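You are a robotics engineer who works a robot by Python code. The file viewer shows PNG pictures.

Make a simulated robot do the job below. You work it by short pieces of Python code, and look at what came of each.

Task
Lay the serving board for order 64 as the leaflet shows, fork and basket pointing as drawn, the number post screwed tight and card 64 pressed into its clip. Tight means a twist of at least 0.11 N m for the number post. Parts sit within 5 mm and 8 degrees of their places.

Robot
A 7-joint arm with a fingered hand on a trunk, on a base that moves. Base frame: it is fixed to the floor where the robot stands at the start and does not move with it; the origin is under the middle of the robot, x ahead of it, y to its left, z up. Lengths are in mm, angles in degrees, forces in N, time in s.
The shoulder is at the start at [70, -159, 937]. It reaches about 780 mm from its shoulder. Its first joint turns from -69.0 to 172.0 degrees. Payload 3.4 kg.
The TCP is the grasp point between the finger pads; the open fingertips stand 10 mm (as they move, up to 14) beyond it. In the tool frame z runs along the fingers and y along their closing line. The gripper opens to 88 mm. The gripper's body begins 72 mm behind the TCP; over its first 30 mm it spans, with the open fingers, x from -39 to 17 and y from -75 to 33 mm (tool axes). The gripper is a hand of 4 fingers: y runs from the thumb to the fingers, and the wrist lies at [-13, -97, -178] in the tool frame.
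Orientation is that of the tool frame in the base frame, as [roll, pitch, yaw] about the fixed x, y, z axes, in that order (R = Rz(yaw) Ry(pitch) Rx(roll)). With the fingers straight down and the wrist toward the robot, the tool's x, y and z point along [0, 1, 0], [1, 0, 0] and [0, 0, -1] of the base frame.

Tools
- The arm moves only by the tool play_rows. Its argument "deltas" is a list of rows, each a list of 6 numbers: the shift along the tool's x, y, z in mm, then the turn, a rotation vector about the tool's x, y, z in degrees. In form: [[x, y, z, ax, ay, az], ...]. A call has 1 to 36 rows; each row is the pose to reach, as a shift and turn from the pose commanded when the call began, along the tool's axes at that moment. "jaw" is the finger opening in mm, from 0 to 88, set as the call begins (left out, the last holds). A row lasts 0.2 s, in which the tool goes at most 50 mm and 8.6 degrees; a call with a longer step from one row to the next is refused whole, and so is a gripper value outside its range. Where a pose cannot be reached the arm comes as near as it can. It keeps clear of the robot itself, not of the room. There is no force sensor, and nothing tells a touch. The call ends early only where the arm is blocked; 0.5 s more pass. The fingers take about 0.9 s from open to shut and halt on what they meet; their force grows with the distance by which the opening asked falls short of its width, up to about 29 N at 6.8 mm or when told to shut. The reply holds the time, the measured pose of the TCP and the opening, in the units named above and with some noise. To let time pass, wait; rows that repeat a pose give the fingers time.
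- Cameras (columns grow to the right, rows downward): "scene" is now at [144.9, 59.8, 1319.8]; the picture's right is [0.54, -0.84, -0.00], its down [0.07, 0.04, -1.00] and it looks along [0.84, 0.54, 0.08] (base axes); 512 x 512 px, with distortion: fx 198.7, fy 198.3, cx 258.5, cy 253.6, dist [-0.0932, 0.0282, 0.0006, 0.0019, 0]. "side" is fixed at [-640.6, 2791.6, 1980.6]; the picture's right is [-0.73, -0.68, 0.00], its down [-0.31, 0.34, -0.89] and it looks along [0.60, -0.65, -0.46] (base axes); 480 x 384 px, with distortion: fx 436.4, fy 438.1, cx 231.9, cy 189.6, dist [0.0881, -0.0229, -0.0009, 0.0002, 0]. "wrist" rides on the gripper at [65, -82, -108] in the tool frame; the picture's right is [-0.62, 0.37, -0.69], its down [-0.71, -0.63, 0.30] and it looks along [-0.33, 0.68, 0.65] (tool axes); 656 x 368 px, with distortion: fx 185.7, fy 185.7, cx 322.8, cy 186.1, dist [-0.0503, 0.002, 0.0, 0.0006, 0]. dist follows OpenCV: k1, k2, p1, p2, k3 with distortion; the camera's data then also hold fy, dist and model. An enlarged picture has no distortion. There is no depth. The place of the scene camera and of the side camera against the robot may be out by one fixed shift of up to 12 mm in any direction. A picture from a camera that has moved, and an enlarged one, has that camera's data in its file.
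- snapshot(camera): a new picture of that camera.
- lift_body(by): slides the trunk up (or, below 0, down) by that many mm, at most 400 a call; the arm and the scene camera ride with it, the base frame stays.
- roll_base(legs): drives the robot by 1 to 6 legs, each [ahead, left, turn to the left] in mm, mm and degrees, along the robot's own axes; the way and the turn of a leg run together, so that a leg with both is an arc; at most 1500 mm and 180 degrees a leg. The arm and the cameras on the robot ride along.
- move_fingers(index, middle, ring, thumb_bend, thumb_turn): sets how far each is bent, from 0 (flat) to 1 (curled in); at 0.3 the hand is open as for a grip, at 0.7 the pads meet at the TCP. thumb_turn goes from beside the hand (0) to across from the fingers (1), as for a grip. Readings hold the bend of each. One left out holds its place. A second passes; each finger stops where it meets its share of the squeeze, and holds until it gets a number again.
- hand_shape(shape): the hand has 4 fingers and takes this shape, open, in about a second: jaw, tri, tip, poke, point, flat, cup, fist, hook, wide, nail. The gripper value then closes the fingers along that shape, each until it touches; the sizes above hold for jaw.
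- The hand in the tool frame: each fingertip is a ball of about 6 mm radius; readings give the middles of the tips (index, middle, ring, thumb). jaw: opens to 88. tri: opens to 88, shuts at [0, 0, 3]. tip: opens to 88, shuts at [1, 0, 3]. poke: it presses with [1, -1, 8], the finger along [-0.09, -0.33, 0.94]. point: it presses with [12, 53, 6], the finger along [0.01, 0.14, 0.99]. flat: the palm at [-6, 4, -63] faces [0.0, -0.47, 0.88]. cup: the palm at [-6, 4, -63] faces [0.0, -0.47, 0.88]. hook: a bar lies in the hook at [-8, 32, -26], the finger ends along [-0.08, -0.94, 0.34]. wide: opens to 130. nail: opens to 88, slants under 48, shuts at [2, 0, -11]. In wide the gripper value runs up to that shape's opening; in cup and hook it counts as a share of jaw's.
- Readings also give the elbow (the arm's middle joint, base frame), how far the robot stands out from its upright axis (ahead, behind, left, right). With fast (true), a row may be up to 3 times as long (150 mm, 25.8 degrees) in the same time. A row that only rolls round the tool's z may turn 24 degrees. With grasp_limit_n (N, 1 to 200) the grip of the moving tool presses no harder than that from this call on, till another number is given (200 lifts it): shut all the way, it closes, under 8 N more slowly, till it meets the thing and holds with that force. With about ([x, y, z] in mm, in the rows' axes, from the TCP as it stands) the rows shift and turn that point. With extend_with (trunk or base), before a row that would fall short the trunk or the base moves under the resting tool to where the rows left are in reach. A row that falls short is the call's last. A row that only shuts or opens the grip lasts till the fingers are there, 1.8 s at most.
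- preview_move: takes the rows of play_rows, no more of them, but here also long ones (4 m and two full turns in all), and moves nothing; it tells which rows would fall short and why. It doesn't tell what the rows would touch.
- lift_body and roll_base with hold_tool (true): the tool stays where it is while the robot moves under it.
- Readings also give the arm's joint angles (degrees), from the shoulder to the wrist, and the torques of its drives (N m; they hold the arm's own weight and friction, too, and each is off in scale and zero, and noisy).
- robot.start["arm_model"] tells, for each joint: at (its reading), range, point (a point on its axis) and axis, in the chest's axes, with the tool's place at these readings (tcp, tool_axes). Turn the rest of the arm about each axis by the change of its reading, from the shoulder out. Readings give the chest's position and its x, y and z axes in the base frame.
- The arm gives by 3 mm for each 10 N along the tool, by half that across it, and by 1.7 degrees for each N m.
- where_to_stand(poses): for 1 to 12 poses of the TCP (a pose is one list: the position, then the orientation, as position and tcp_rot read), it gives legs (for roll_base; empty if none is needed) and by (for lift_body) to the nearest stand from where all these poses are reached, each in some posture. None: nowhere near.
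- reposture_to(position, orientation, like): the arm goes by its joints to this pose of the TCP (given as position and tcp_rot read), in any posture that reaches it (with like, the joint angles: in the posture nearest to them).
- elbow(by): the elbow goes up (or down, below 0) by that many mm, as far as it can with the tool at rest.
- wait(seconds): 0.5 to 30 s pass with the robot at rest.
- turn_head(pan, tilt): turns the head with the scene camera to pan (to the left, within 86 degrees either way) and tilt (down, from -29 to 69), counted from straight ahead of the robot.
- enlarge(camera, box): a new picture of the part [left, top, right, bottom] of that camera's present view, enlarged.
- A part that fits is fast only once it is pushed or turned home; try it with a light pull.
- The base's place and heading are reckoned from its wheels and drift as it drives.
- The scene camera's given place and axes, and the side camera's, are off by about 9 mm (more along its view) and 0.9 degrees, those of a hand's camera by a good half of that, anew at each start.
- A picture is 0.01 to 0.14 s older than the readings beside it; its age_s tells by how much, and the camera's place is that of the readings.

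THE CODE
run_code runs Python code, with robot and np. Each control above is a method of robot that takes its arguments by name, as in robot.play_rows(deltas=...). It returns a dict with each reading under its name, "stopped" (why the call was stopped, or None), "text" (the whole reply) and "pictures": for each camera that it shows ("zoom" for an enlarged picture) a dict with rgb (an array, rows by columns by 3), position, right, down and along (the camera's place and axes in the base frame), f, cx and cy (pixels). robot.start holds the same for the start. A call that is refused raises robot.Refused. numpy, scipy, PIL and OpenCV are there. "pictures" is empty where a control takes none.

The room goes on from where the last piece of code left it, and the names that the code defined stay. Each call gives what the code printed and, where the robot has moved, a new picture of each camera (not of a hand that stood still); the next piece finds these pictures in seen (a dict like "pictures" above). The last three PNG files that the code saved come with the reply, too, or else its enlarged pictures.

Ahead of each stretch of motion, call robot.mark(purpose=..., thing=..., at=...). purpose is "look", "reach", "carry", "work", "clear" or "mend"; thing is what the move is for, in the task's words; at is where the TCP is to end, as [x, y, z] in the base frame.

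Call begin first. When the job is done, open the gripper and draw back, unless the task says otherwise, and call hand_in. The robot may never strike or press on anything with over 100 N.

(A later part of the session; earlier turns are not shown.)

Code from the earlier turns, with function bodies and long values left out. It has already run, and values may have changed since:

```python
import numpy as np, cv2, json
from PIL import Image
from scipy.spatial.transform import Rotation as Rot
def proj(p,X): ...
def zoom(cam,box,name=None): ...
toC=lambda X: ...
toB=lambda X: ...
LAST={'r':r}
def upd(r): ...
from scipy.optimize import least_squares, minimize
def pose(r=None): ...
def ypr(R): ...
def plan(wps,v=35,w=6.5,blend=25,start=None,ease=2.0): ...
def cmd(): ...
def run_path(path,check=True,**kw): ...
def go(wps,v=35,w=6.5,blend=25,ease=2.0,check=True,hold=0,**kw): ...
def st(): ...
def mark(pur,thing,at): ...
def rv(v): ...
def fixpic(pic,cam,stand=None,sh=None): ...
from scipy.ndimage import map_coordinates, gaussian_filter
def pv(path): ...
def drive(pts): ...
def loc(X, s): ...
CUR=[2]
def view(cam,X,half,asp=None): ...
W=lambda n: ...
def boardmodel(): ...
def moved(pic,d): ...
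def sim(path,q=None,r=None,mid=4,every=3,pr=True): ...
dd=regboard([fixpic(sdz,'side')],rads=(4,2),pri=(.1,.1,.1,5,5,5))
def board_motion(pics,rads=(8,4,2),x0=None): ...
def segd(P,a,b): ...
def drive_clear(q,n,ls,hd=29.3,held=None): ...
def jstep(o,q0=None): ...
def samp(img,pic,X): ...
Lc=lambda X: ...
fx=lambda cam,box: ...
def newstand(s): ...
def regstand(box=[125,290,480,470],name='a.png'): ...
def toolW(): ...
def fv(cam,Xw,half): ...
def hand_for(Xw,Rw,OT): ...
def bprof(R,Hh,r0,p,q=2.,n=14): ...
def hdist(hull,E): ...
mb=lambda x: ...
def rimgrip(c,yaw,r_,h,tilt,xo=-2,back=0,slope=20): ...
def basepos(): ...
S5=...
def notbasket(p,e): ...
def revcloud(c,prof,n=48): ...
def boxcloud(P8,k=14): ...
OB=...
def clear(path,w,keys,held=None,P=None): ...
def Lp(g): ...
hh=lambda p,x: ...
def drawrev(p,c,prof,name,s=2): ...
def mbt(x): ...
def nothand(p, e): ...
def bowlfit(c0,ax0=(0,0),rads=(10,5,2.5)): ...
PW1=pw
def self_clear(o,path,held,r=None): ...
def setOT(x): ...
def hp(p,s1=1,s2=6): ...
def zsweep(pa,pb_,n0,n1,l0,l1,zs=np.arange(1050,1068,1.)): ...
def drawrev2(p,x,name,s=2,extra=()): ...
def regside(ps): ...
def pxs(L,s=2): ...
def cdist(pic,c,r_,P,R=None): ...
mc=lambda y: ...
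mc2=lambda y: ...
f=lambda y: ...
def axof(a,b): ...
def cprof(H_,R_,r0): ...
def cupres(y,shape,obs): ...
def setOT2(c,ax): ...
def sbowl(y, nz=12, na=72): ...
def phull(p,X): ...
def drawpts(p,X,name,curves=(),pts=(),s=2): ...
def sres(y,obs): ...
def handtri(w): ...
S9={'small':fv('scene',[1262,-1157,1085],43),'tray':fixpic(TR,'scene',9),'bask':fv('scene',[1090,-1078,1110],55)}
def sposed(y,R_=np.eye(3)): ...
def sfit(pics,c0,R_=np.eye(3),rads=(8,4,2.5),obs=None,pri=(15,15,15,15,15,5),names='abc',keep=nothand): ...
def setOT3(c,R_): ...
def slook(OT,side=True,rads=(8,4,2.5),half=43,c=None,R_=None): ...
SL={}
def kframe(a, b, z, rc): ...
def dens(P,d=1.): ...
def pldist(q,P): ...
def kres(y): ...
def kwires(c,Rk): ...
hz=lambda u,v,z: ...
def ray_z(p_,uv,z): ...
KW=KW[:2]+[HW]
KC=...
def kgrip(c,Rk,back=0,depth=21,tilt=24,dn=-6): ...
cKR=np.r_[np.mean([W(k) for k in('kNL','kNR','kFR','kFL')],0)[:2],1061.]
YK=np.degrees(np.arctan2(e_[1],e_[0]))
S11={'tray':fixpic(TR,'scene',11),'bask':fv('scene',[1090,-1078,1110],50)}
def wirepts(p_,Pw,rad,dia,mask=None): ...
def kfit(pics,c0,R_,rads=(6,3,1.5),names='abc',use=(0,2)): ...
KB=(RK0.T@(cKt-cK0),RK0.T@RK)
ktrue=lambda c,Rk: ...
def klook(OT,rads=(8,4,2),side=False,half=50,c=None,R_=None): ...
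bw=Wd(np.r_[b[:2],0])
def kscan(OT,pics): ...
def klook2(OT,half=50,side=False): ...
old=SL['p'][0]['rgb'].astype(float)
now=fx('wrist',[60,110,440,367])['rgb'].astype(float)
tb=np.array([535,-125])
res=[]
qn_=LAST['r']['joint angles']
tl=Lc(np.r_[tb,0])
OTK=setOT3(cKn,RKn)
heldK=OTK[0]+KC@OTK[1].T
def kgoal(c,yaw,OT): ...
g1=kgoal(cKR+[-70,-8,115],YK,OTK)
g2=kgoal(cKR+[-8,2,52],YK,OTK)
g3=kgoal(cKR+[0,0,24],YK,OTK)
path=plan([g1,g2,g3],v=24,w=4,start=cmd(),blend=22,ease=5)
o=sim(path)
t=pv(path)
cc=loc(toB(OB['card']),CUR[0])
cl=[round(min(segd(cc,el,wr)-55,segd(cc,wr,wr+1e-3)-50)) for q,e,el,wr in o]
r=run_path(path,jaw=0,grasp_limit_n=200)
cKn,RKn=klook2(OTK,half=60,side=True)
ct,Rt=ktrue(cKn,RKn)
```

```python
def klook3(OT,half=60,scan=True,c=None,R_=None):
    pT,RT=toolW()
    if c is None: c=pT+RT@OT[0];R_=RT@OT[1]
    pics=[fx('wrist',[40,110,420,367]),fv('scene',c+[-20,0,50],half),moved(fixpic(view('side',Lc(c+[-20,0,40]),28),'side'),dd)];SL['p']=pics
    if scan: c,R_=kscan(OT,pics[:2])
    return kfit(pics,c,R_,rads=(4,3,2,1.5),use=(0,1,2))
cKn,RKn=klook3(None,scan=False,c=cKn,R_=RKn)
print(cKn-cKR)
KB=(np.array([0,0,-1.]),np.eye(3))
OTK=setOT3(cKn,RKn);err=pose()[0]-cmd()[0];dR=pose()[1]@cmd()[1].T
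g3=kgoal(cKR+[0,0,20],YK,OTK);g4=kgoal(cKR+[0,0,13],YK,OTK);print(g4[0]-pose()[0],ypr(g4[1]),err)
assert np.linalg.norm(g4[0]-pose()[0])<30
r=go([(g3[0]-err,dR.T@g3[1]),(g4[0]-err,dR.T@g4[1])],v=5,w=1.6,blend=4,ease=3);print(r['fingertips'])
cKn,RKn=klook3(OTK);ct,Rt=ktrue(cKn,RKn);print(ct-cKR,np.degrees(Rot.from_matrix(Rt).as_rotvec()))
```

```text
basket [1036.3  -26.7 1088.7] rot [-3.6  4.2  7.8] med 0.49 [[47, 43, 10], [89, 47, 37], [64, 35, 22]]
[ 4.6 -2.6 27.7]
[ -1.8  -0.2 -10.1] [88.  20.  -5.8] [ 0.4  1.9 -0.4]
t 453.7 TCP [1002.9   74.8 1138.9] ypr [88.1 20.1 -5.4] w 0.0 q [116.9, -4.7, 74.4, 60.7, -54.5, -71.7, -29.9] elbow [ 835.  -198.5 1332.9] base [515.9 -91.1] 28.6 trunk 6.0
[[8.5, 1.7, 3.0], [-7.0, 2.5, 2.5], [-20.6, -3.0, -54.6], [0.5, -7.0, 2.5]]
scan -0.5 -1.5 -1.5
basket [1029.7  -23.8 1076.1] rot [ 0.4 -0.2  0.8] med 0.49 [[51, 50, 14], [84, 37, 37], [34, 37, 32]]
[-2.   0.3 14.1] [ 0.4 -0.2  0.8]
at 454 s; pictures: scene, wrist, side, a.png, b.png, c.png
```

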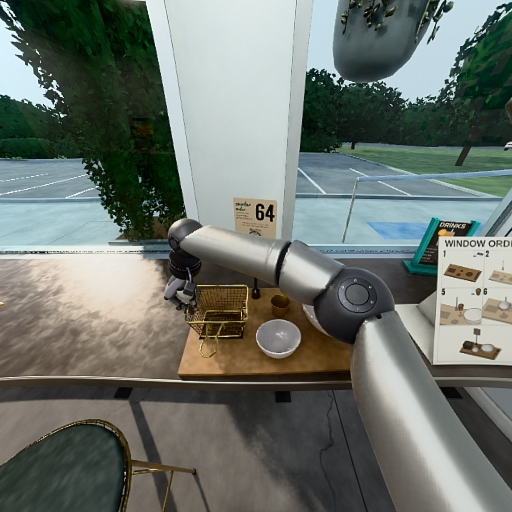

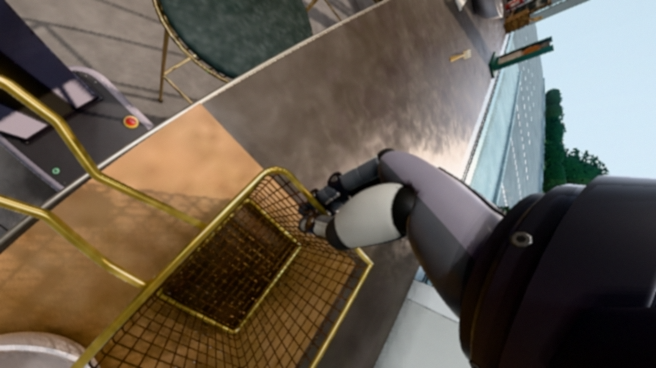

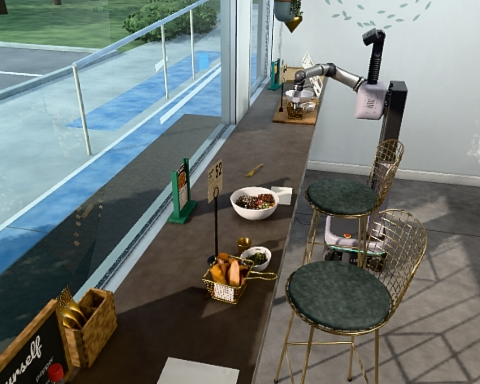

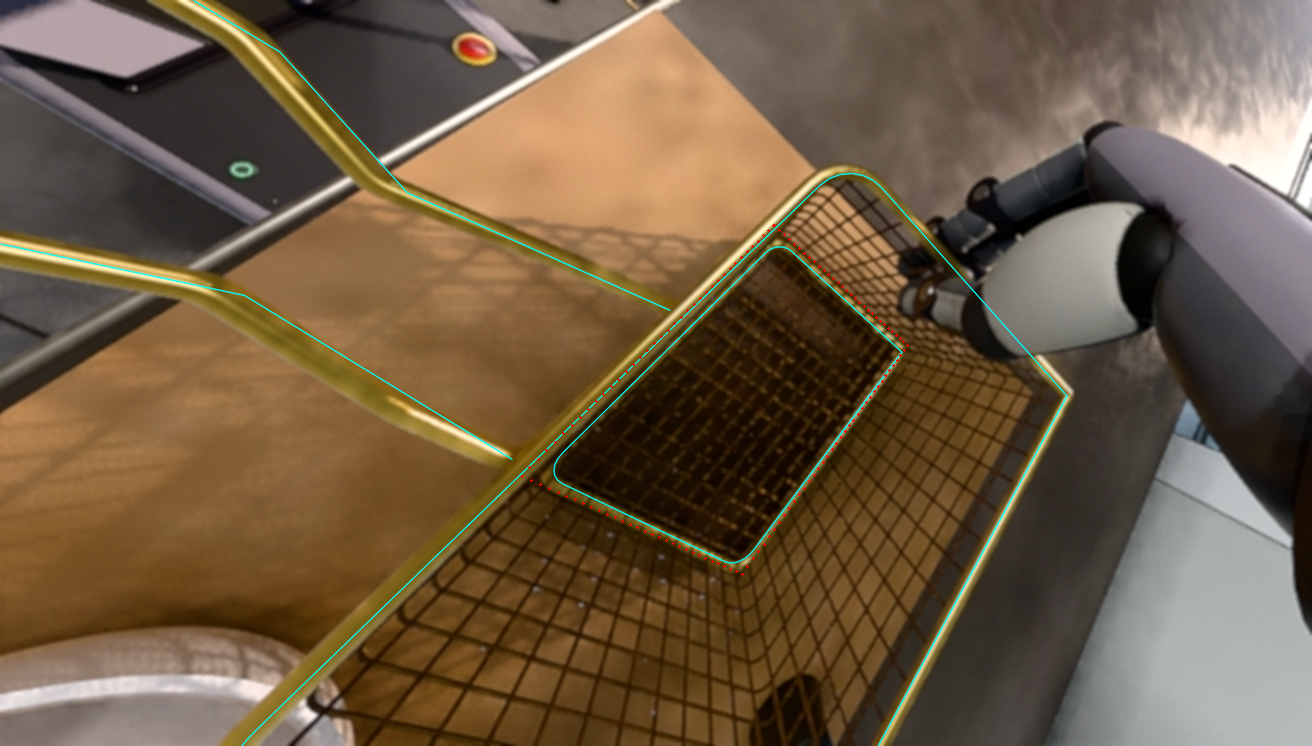

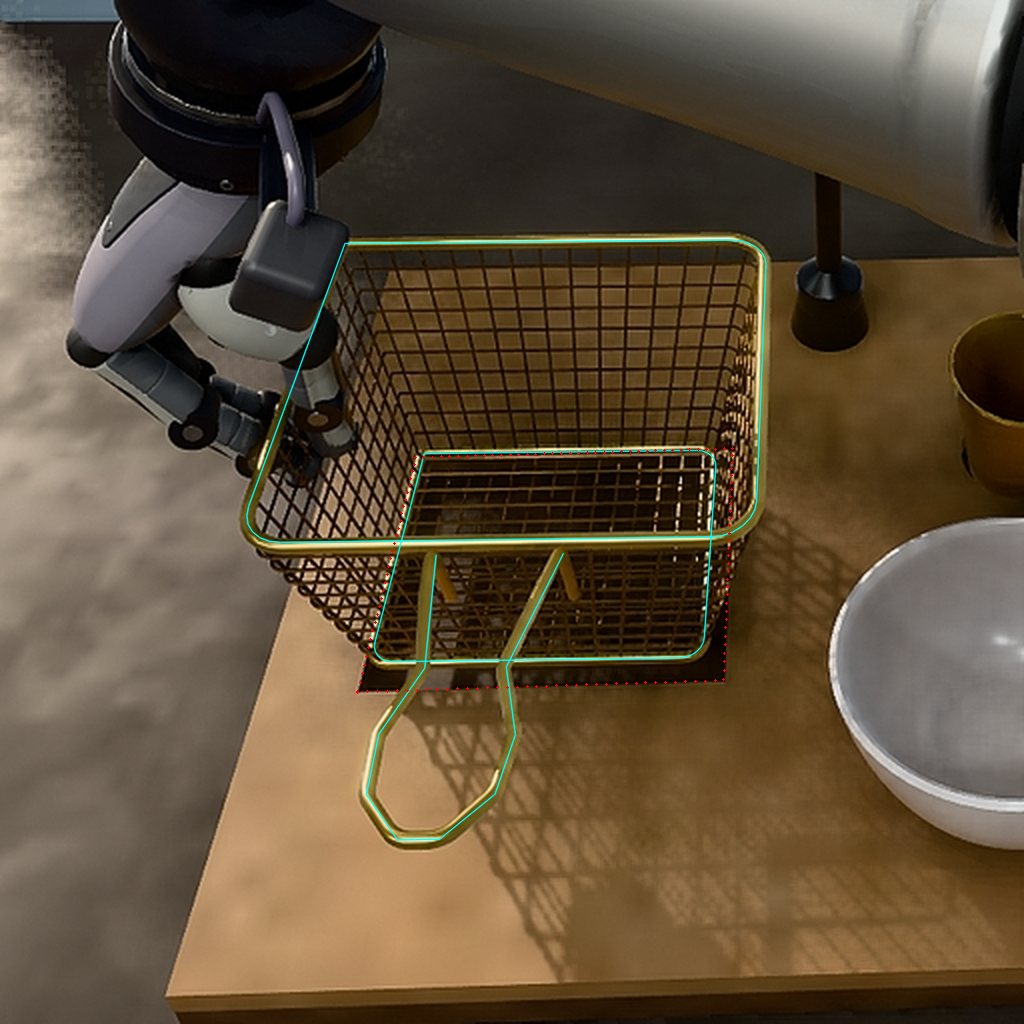

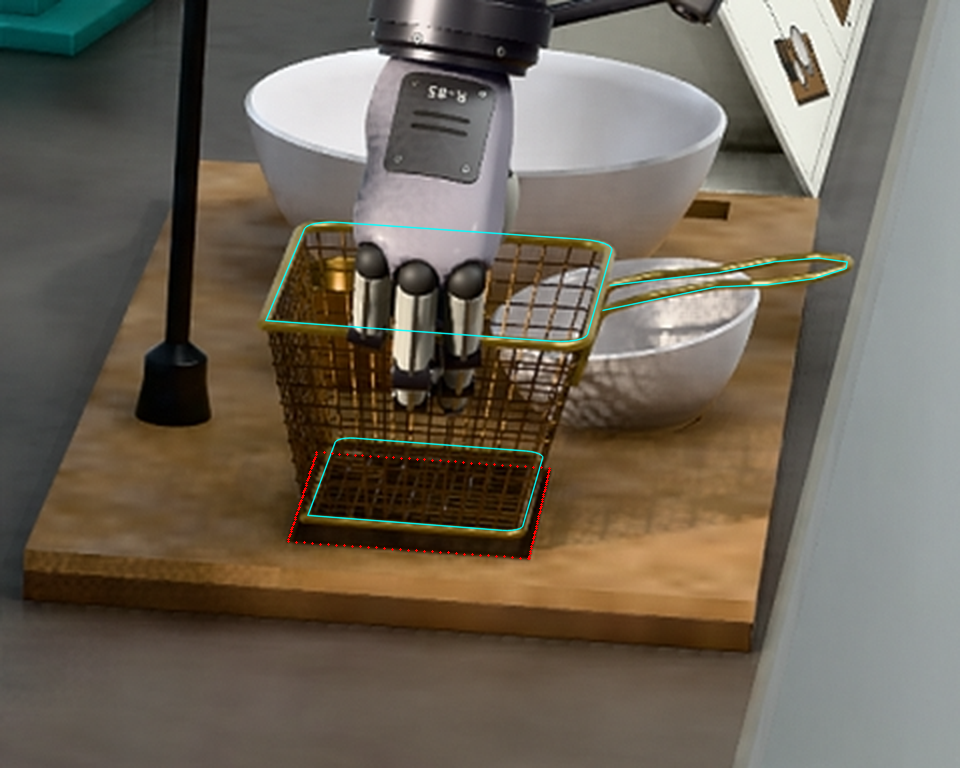

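```python
pa,Ra=cmd();ab=Lc(cKn);Rz=rv([0,0,.8])
p2=ab+Rz@(pa-ab)+[1.2,-.3,0]
r=go([(p2+[0,0,-4],Rz@Ra),(p2+[0,0,-13.6],Rz@Ra)],v=4,w=1,blend=3,ease=2);print(r['fingertips'],pose()[0]-cmd()[0])
cKn,RKn=klook3(None,scan=False,c=cKR+[0,0,1.5],R_=rv([0,0,YK]));ct,Rt=ktrue(cKn,RKn);print(ct-cKR,np.degrees(Rot.from_matrix(Rt).as_rotvec()))
```

```text
t 455.3 TCP [1003.2   73.5 1125.7] ypr [88.6 20.  -5.4] w 0.0 q [115.9, -4.1, 73.5, 62.4, -54.9, -69.8, -30.1] elbow [ 836.9 -202.8 1325.8] base [515.9 -91.1] 28.6 trunk 6.0
[[8.1, 2.6, 3.1], [-7.0, 2.5, 2.5], [-20.6, -3.0, -54.6], [1.4, -7.1, 2.1]] [-0.2  0.3  0.3]
basket [1030.   -25.4 1064.4] rot [ 0.1 -1.9 -0. ] med 0.45 [[54, 60, 15], [83, 44, 37], [39, 1, 32]]
[-1.6 -1.3  2.4] [ 0.1 -1.9 -0. ]
at 455 s; pictures: scene, wrist, side, a.png, b.png, c.png
```

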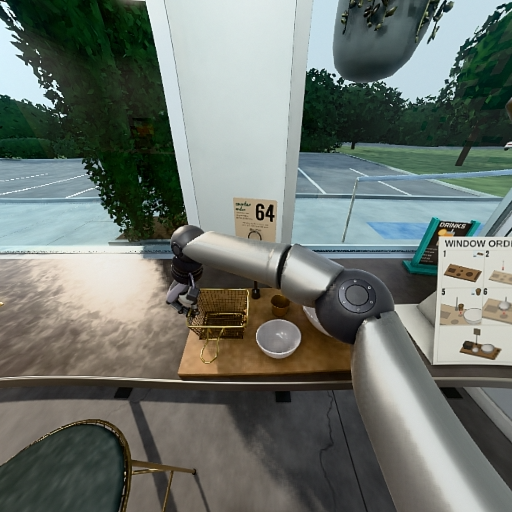

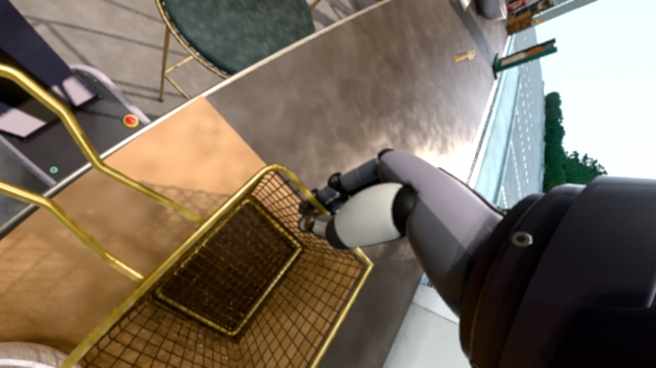

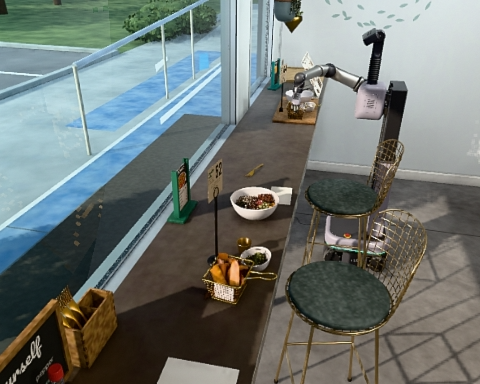

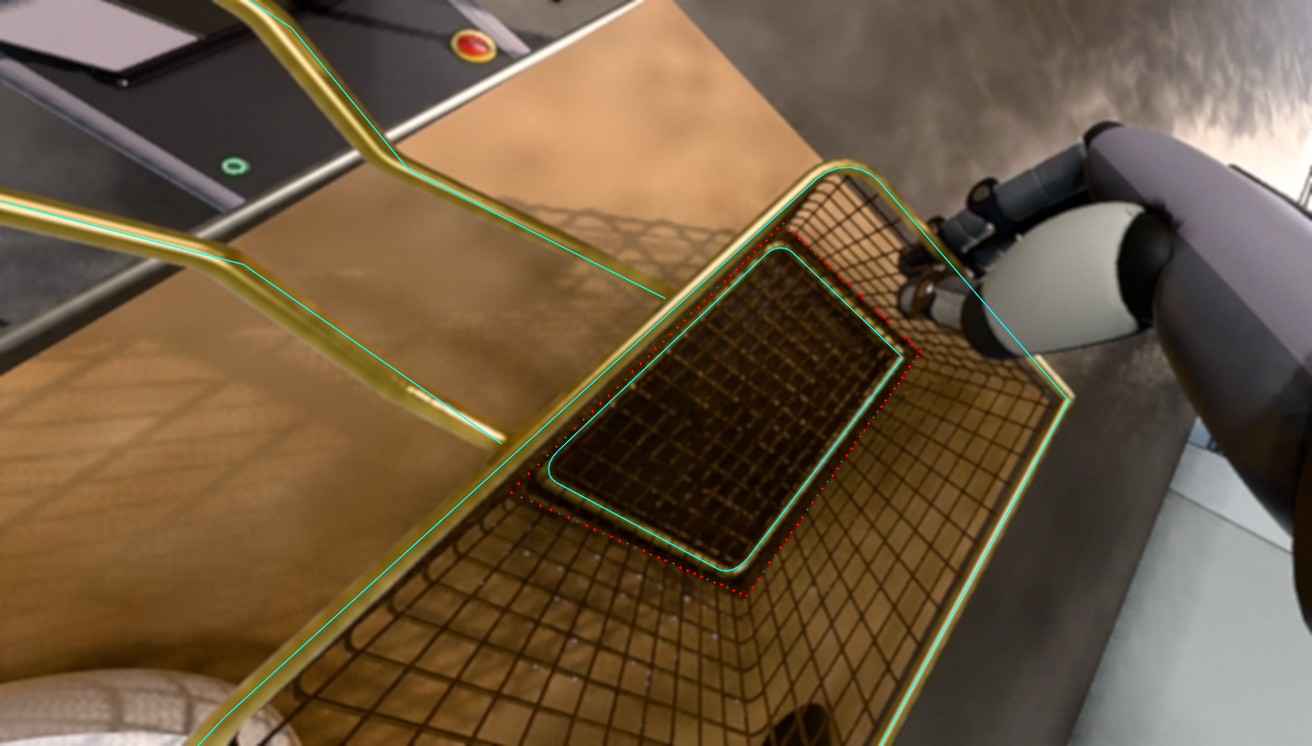

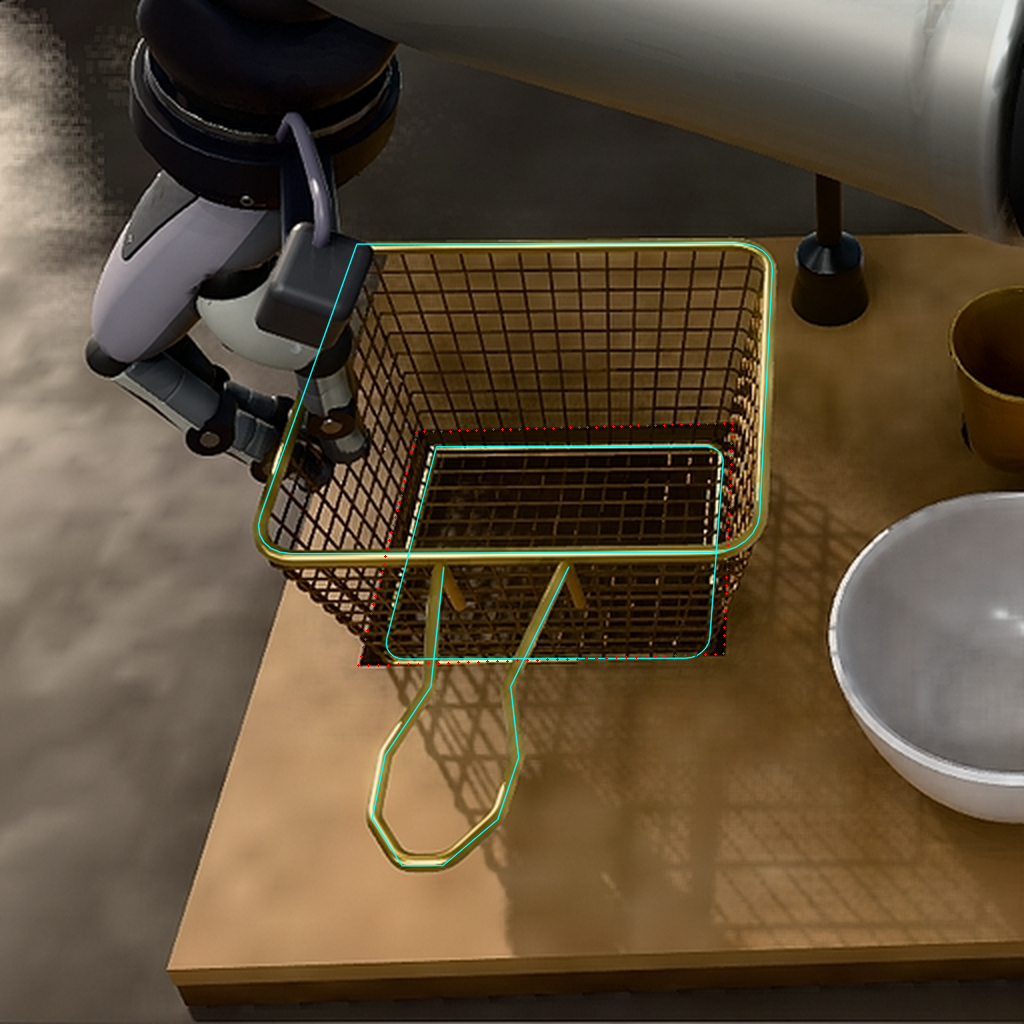

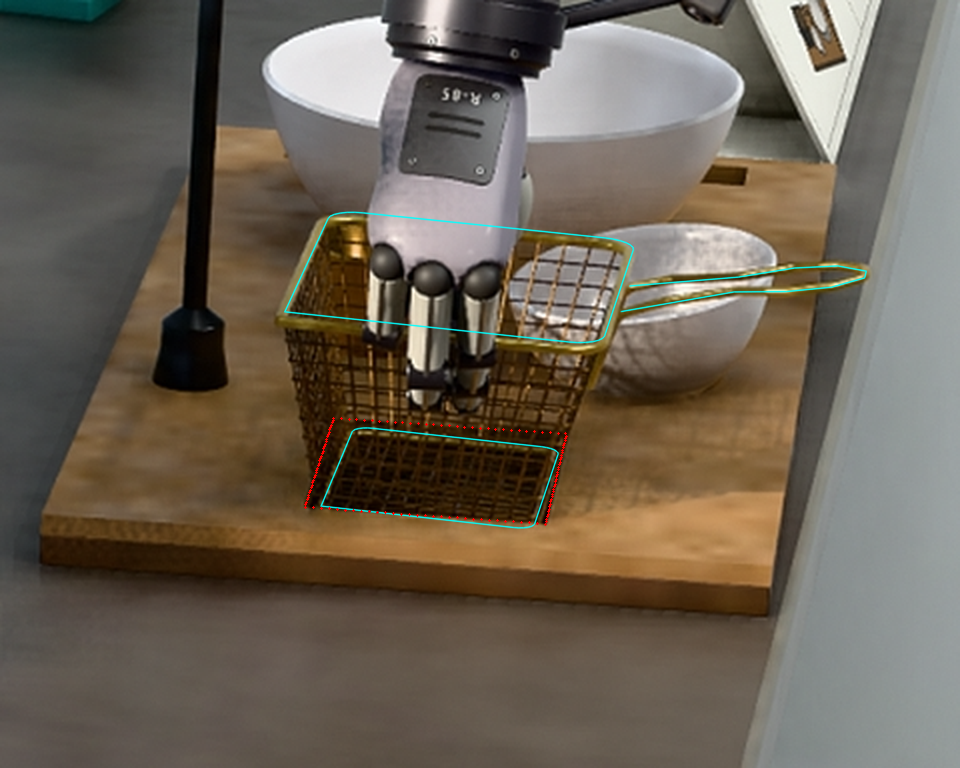

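```python
mark('clear','basket',pose()[0])
r=upd(robot.play_rows(deltas=[[0]*6],jaw=0,grasp_limit_n=3))
r=upd(robot.play_rows(deltas=[[0]*6],jaw=34));st();print(r['fingertips'])
cKn,RKn=klook3(None,scan=False,c=cKR+[0,0,1.],R_=rv([0,0,YK]));ct,Rt=ktrue(cKn,RKn);print(ct-cKR,np.degrees(Rot.from_matrix(Rt).as_rotvec()))
```

```text
t 457.5 TCP [1002.9   73.4 1126.1] ypr [88.7 20.2 -5.5] w 34.4 q [115.9, -4.2, 73.5, 62.3, -54.9, -70.0, -30.0] elbow [ 837.8 -202.5 1325.9] base [515.9 -91.1] 28.6 trunk 6.0
[[7.2, 23.1, 4.2], [-7.9, 23.1, 3.0], [-20.6, -6.2, -46.6], [-0.3, -24.5, 2.0]]
basket [1028.4  -25.8 1063.1] rot [ 0.1 -0.1  0.8] med 0.54 [[56, 58, 24], [86, 25, 38], [37, 4, 36]]
[-3.2 -1.7  1.1] [ 0.1 -0.1  0.8]
at 457 s; pictures: scene, wrist, side, a.png, b.png, c.png
```

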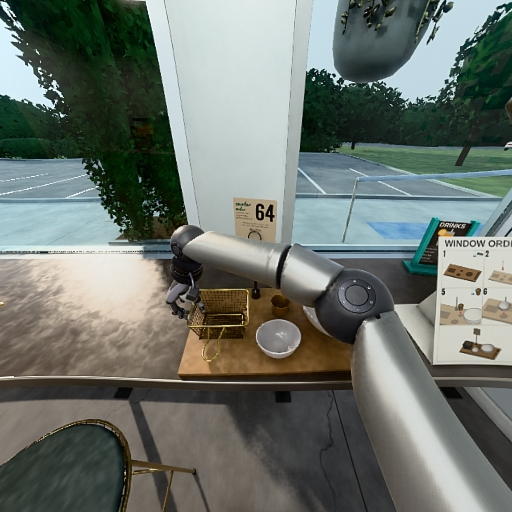

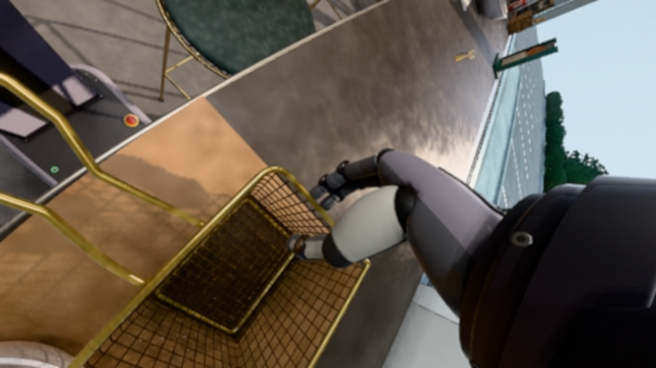

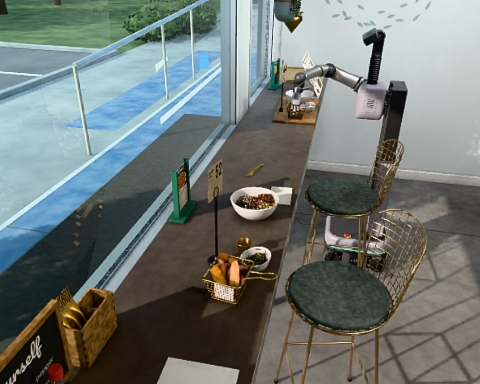

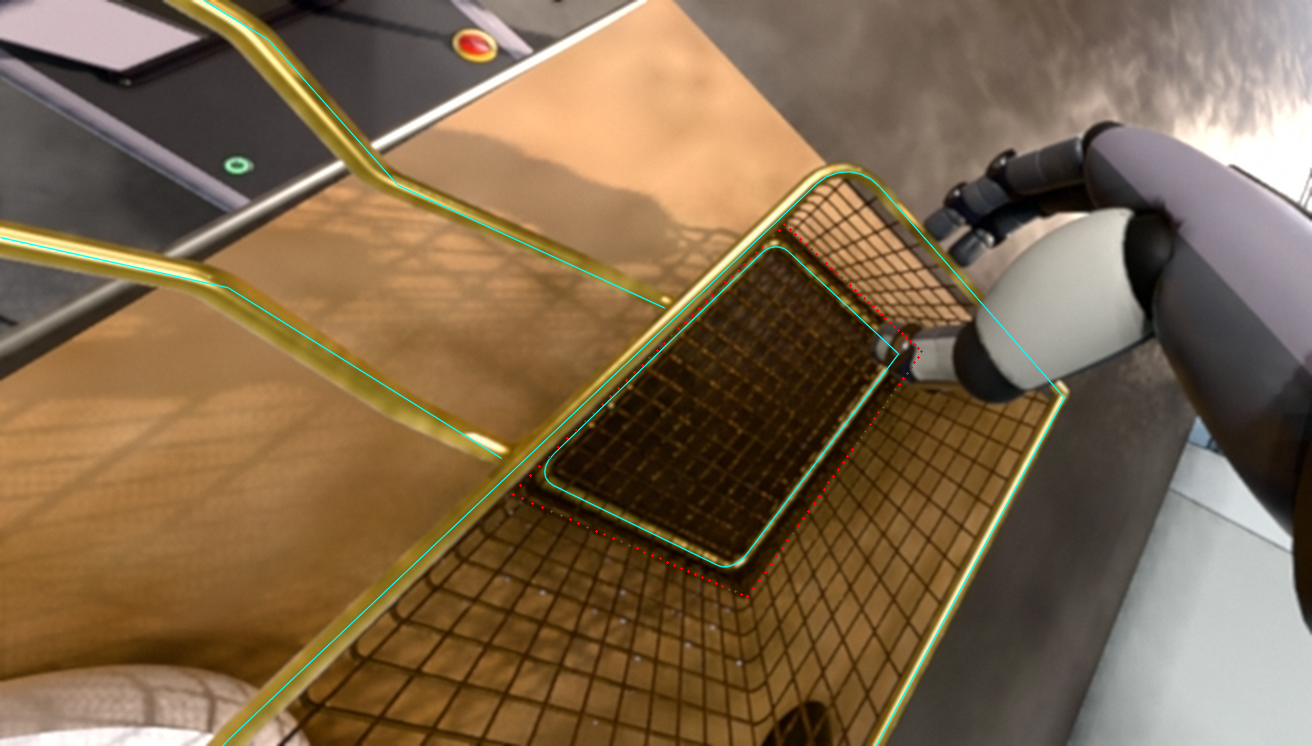

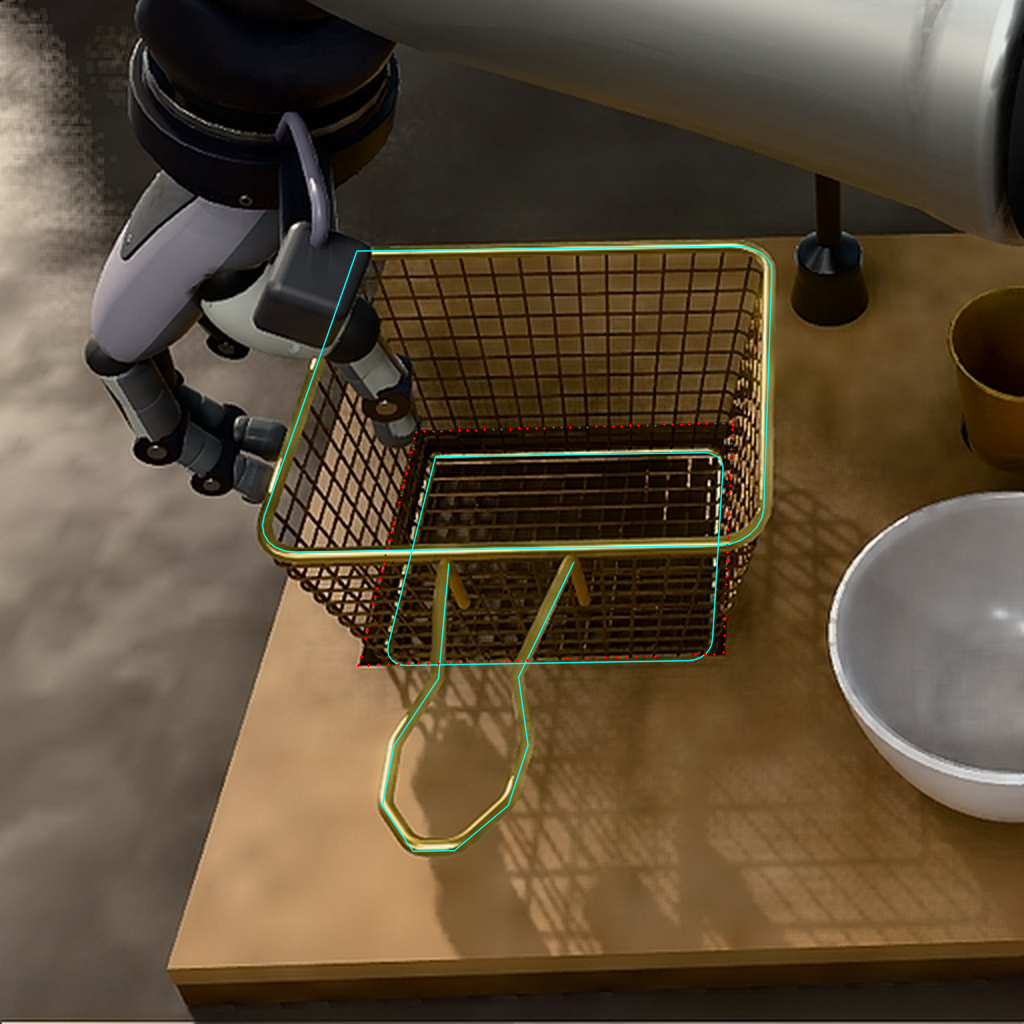

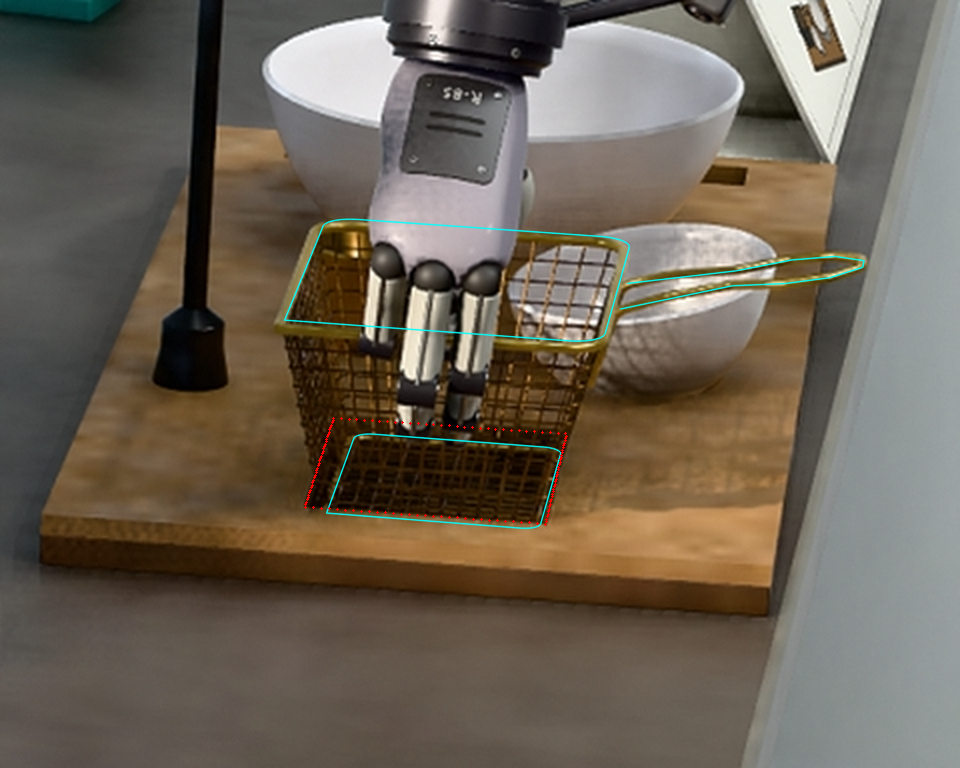

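```python
def rimfit(pc,ps,y0):
    y=np.array(y0,float)
    xb,_=board_motion([pc],rads=(3,2));xs,_=board_motion([ps],rads=(3,2))
    Wf=lambda y:kframe(y[4],y[5],0,12)@rv([0,0,y[2]]).T+[y[0],y[1],y[3]]
    for rad in (4,2.5,2):
        E=[wirepts(p_,Wf(y),rad,4.6) for p_ in (pc,ps)]
        f=lambda d:np.concatenate([pldist(proj(p_,toB(Wf(y+d-10))),e)*np.linalg.norm(toC(p_['position'])-[y[0],y[1],y[3]])/p_['f']/.4 for p_,e in zip((pc,ps),E)])
        res=least_squares(f,np.full(6,10.),diff_step=.01,loss='cauchy');y=y+res.x-10
    print(y.round(1),'offset',(y[:2]-cKR[:2]).round(1),[len(e) for e in E],np.median(abs(res.fun))*.4)
    for p_,nm in zip((pc,ps),'ab'): drawpts(p_,None,nm+'.png',curves=[Wf(y)],pts=[boardmodel()[0]])
    return y
yr=rimfit(SL['p'][1],SL['p'][2],[1030,-25,1,1142,59.5,69])
```

```text
board moved [-0.46, -0.58, -0.11, -0.01] med 0.61 114
board moved [-0.43, -0.05, -0.02, 0.02] med 0.5 205
[1029.9  -25.3    1.5 1141.4   59.4   69.3] offset [-1.7 -1.2] [86, 69] 0.14373555263451468
at 457 s; pictures: a.png, b.png
```

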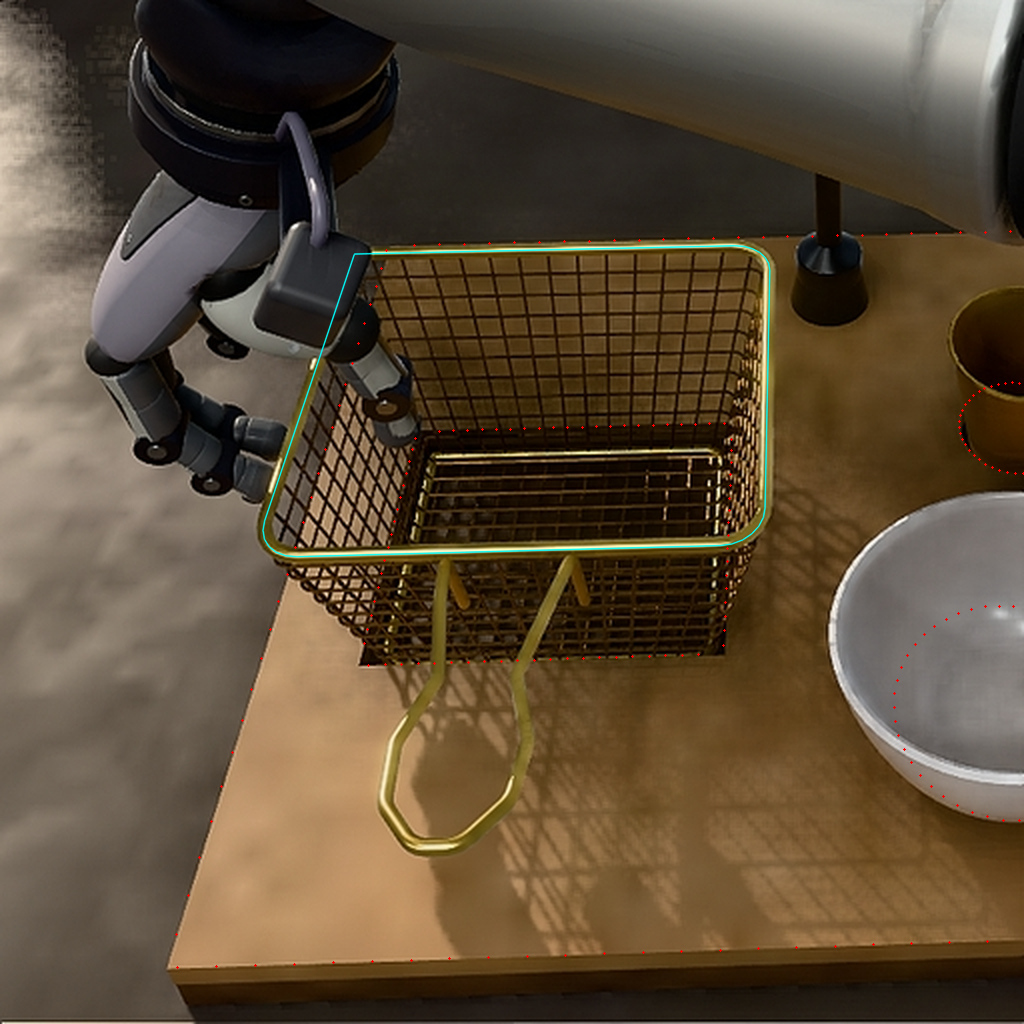

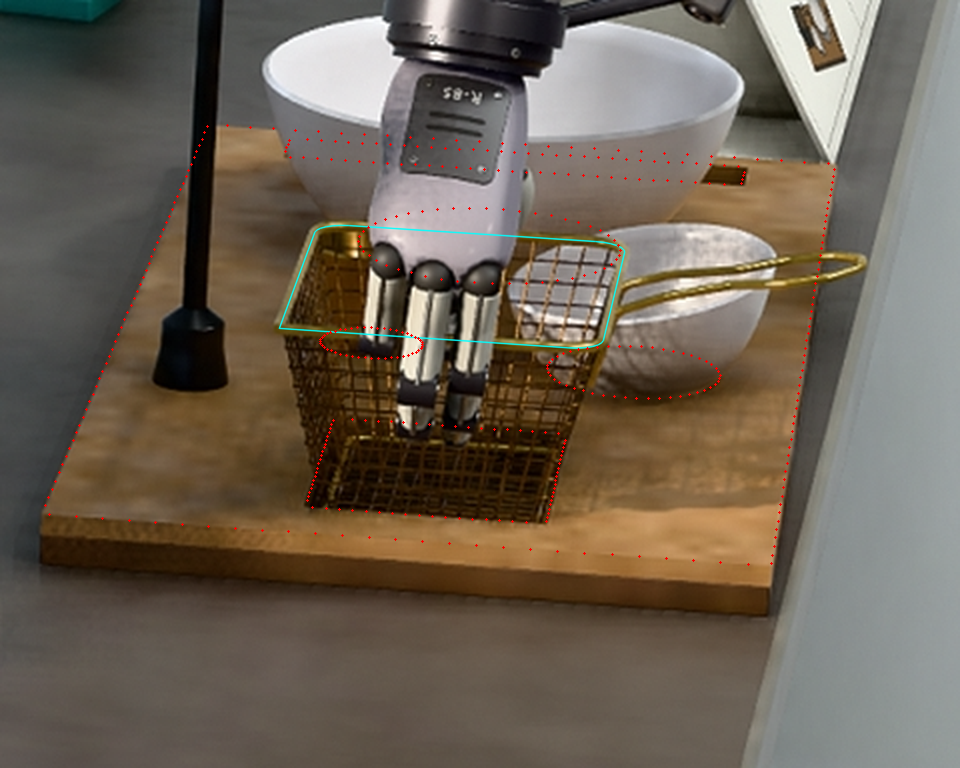

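```python
cKf=np.r_[yr[:2],1061.];OB['bask']=KC@rv([0,0,yr[2]]).T+cKf
def cropto(p_,Xs,m=25,s=4):
    q=proj(p_,toB(Xs));x0,y0=np.maximum(q.min(0)-m,0).astype(int);x1,y1=(q.max(0)+m).astype(int)
    im=Image.fromarray(p_['rgb'][y0:y1,x0:x1]);return im.resize((im.width*s,im.height*s),Image.LANCZOS),(x0,y0,s)
FX=np.array([[940,-1190,1070],[990,-1190,1070],[940,-1385,1070],[990,-1385,1070.]])
cands=[]
for k,v in list(globals().items()):
    vs=[(k,v)] if isinstance(v,dict) and 'rgb' in v else [(k+'.'+str(a),b_) for a,b_ in v.items() if isinstance(b_,dict) and 'rgb' in b_] if isinstance(v,dict) else []
    for nm,p_ in vs:
        try:
            q_=proj(p_,toB(FX))
            if (q_>0).all() and (q_[:,0]<p_['rgb'].shape[1]).all() and (q_[:,1]<p_['rgb'].shape[0]).all() and np.dot(toB(FX[0])-p_['position'],p_['along'])>0: cands.append((round(np.linalg.norm(q_[0]-q_[2])),nm,toC(p_['position']).round().tolist()))
        except Exception as e: pass
print(sorted(cands)[::-1][:16])
im,CA=cropto(PW1,FX,15,5);im.save('a.png');im,CB=cropto(S9['fork'],FX,15,2);im.save('b.png');im,CC=cropto(S5['fork'],FX,15,3);im.save('c.png');print(CA,CB,CC)
```

```text
[(458, 'A_fork', [671.0, -1053.0, 1525.0]), (440, 'S5.fork', [774.0, -1043.0, 1513.0]), (437, 'S3b.fork', [811.0, -1056.0, 1514.0]), (433, 'S3.fork', [809.0, -1058.0, 1524.0]), (422, 'S9.fork', [802.0, -1019.0, 1511.0]), (378, 'B_w3', [989.0, -1128.0, 1484.0]), (335, 'S3.w3', [852.0, -1142.0, 1408.0]), (224, 'S11.fork', [710.0, -1045.0, 1510.0]), (224, 'E_s', [671.0, -1054.0, 1525.0]), (213, 'T3f', [810.0, -1055.0, 1513.0]), (212, 'T3', [809.0, -1058.0, 1524.0]), (212, 'S3.tray', [809.0, -1058.0, 1524.0]), (211, 'PW1', [1022.0, -1276.0, 1277.0]), (208, 'S7.tray', [800.0, -1046.0, 1512.0]), (205, 'S5b.fork', [775.0, -1043.0, 1513.0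]), (197, 'TR2', [773.0, -1037.0, 1524.0])]
(np.int64(87), np.int64(26), 5) (np.int64(22), np.int64(186), 2) (np.int64(19), np.int64(183), 3)
at 457 s; pictures: a.png, b.png, c.png
```

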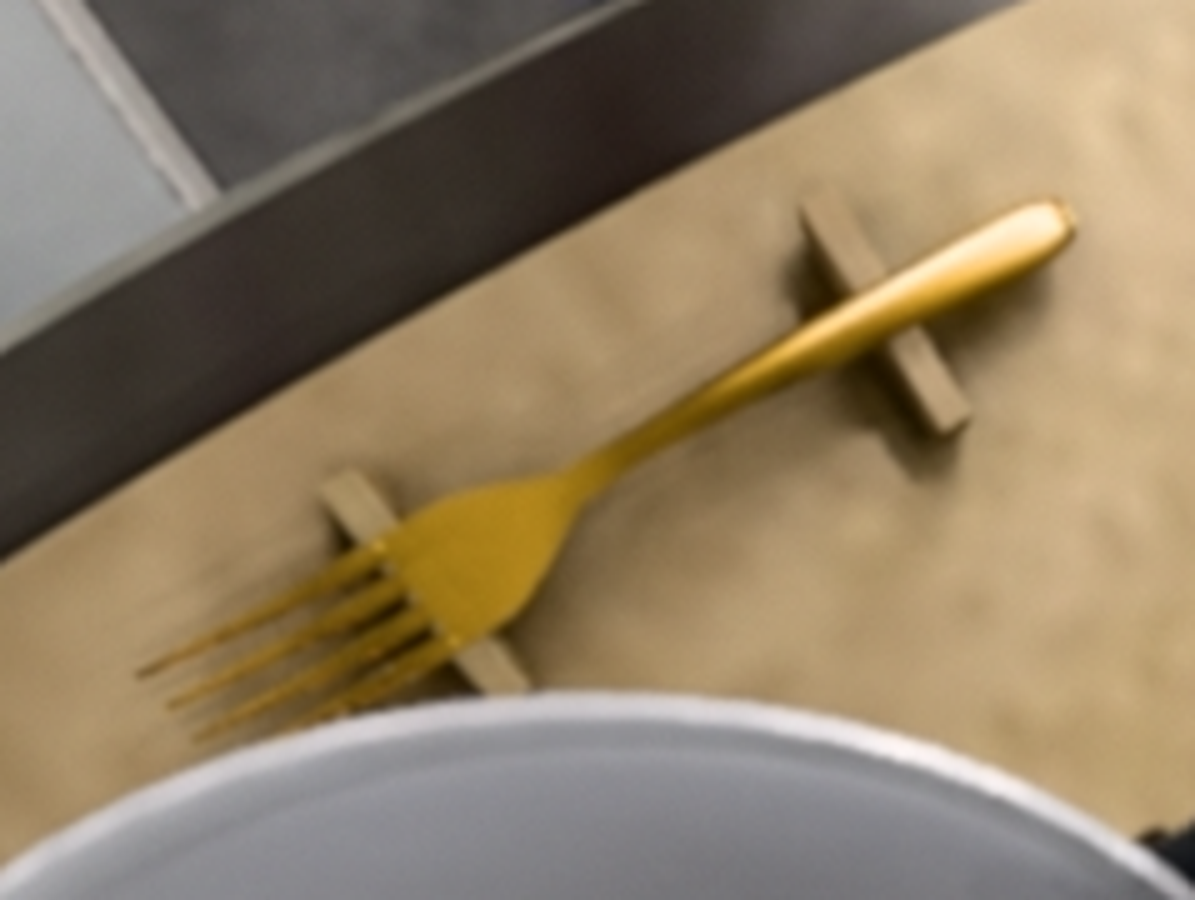

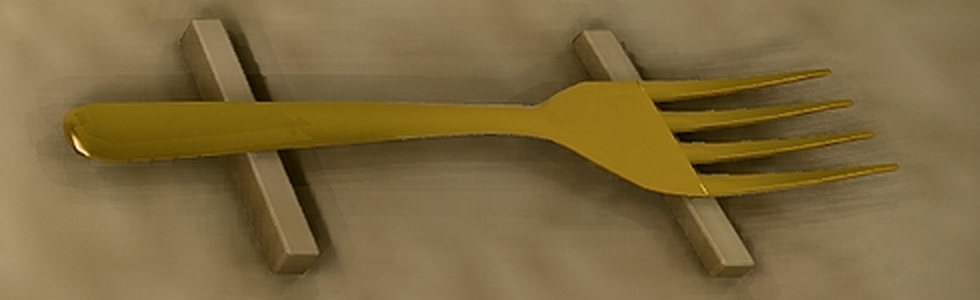

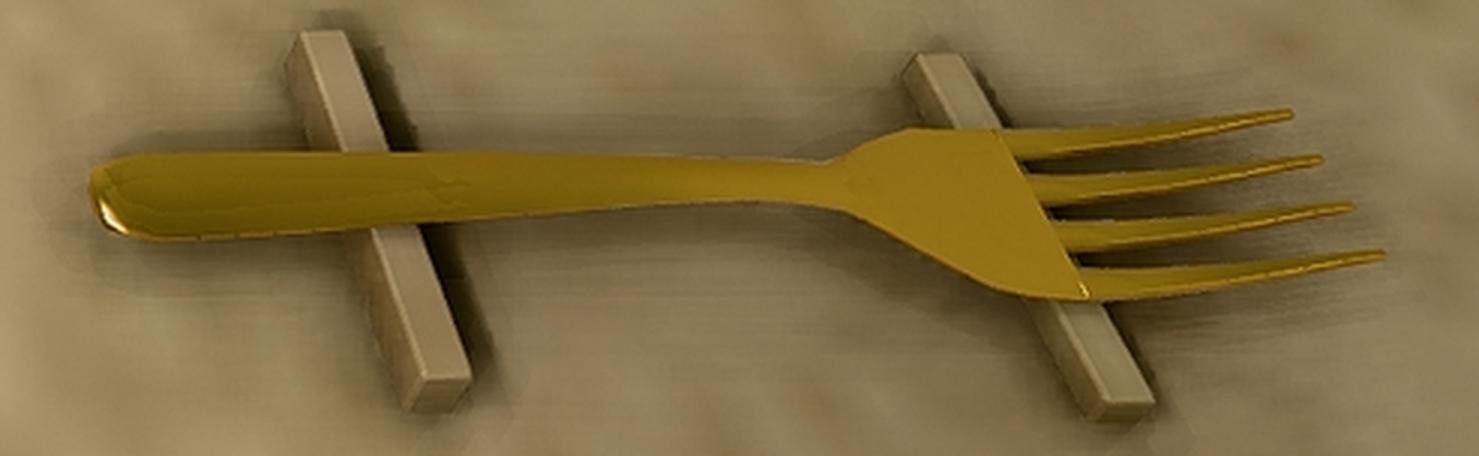

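```python
def forkmask(p_):
    g=gaussian_filter(p_['rgb'].astype(float),(.4,.4,0));return (g[...,1]-g[...,2])/(g[...,1]+20)
def edges_at(p_,l,z,thr=.52):
    ns=np.arange(935,995,.1);v=samp(forkmask(p_),p_,np.c_[ns,np.full(len(ns),l),np.full(len(ns),z)]);m=np.where(v>thr)[0]
    return (ns[m[0]],ns[m[-1]]) if len(m)>5 else (np.nan,np.nan)
prof=[]
for l in list(range(-1195,-1390,-8)):
    best=[]
    for z in np.arange(1058,1090,.25):
        a=edges_at(S9['fork'],l,z);b_=edges_at(PW1,l,z,.5);best.append((abs(np.mean(a)-np.mean(b_)),z,np.mean(a),a[1]-a[0],b_[1]-b_[0]))
    best=[x_ for x_ in best if np.isfinite(x_[0])]
    if best: bb=min(best);prof.append((l,)+bb[1:]);print(l,np.round(bb,1))
p2=zoom('side',[236,155,276,187]);Image.fromarray(p2['rgb']).resize((960,768),Image.LANCZOS).save('a.png')
Image.fromarray((np.clip(forkmask(PW1),0,1)*255).astype(np.uint8)).save('b.png')
```

```text
-1195 [   0.1 1062.8  971.9    5.4    0.7]
-1203 [   0.  1060.   971.4   12.4    4.5]
-1211 [   0.  1061.   971.5   12.5    6.6]
-1219 [   0.1 1062.   971.3   12.6    9.1]
-1227 [   0.1 1065.2  970.5   12.9    7.4]
-1235 [   0.  1068.2  969.7   10.7    4.8]
-1243 [   1.  1064.8  971.2   10.8   32.1]
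-1251 [   0.  1069.8  969.4    9.8    5.8]
-1259 [   0.  1074.   968.2    8.9    7.5]
-1267 [   0.  1074.8  968.1    8.2    6.6]
-1275 [   0.1 1075.5  968.3    6.5    5.9]
-1283 [   0.  1076.   968.2    5.8    5.2]
-1291 [   0.1 1075.5  968.1    5.9    4.7]
-1299 [   0.  1075.2  968.2    5.6    5.9]
-1307 [   0.1 1072.5  968.1    7.4    8.7]
-1315 [   0.  1070.8  968.2   14.6   15.8]
-1323 [   0.  1067.5  968.6   20.6   22.5]
-1331 [   0.  1065.5  968.8   25.2   26.5]
-1339 [   0.  1066.2  968.    24.7   23.6]
-1347 [   0.  1061.5  967.8   32.2   31.4]
-1355 [   0.1 1067.2  968.1   23.2   23.9]
-1363 [   0.  1071.   967.7   22.6   20.6]
-1371 [   0.  1072.8  968.    21.9    7.8]
-1379 [   9.  1058.   973.1   23.     7.4]
at 457 s; pictures: a.png, b.png
```

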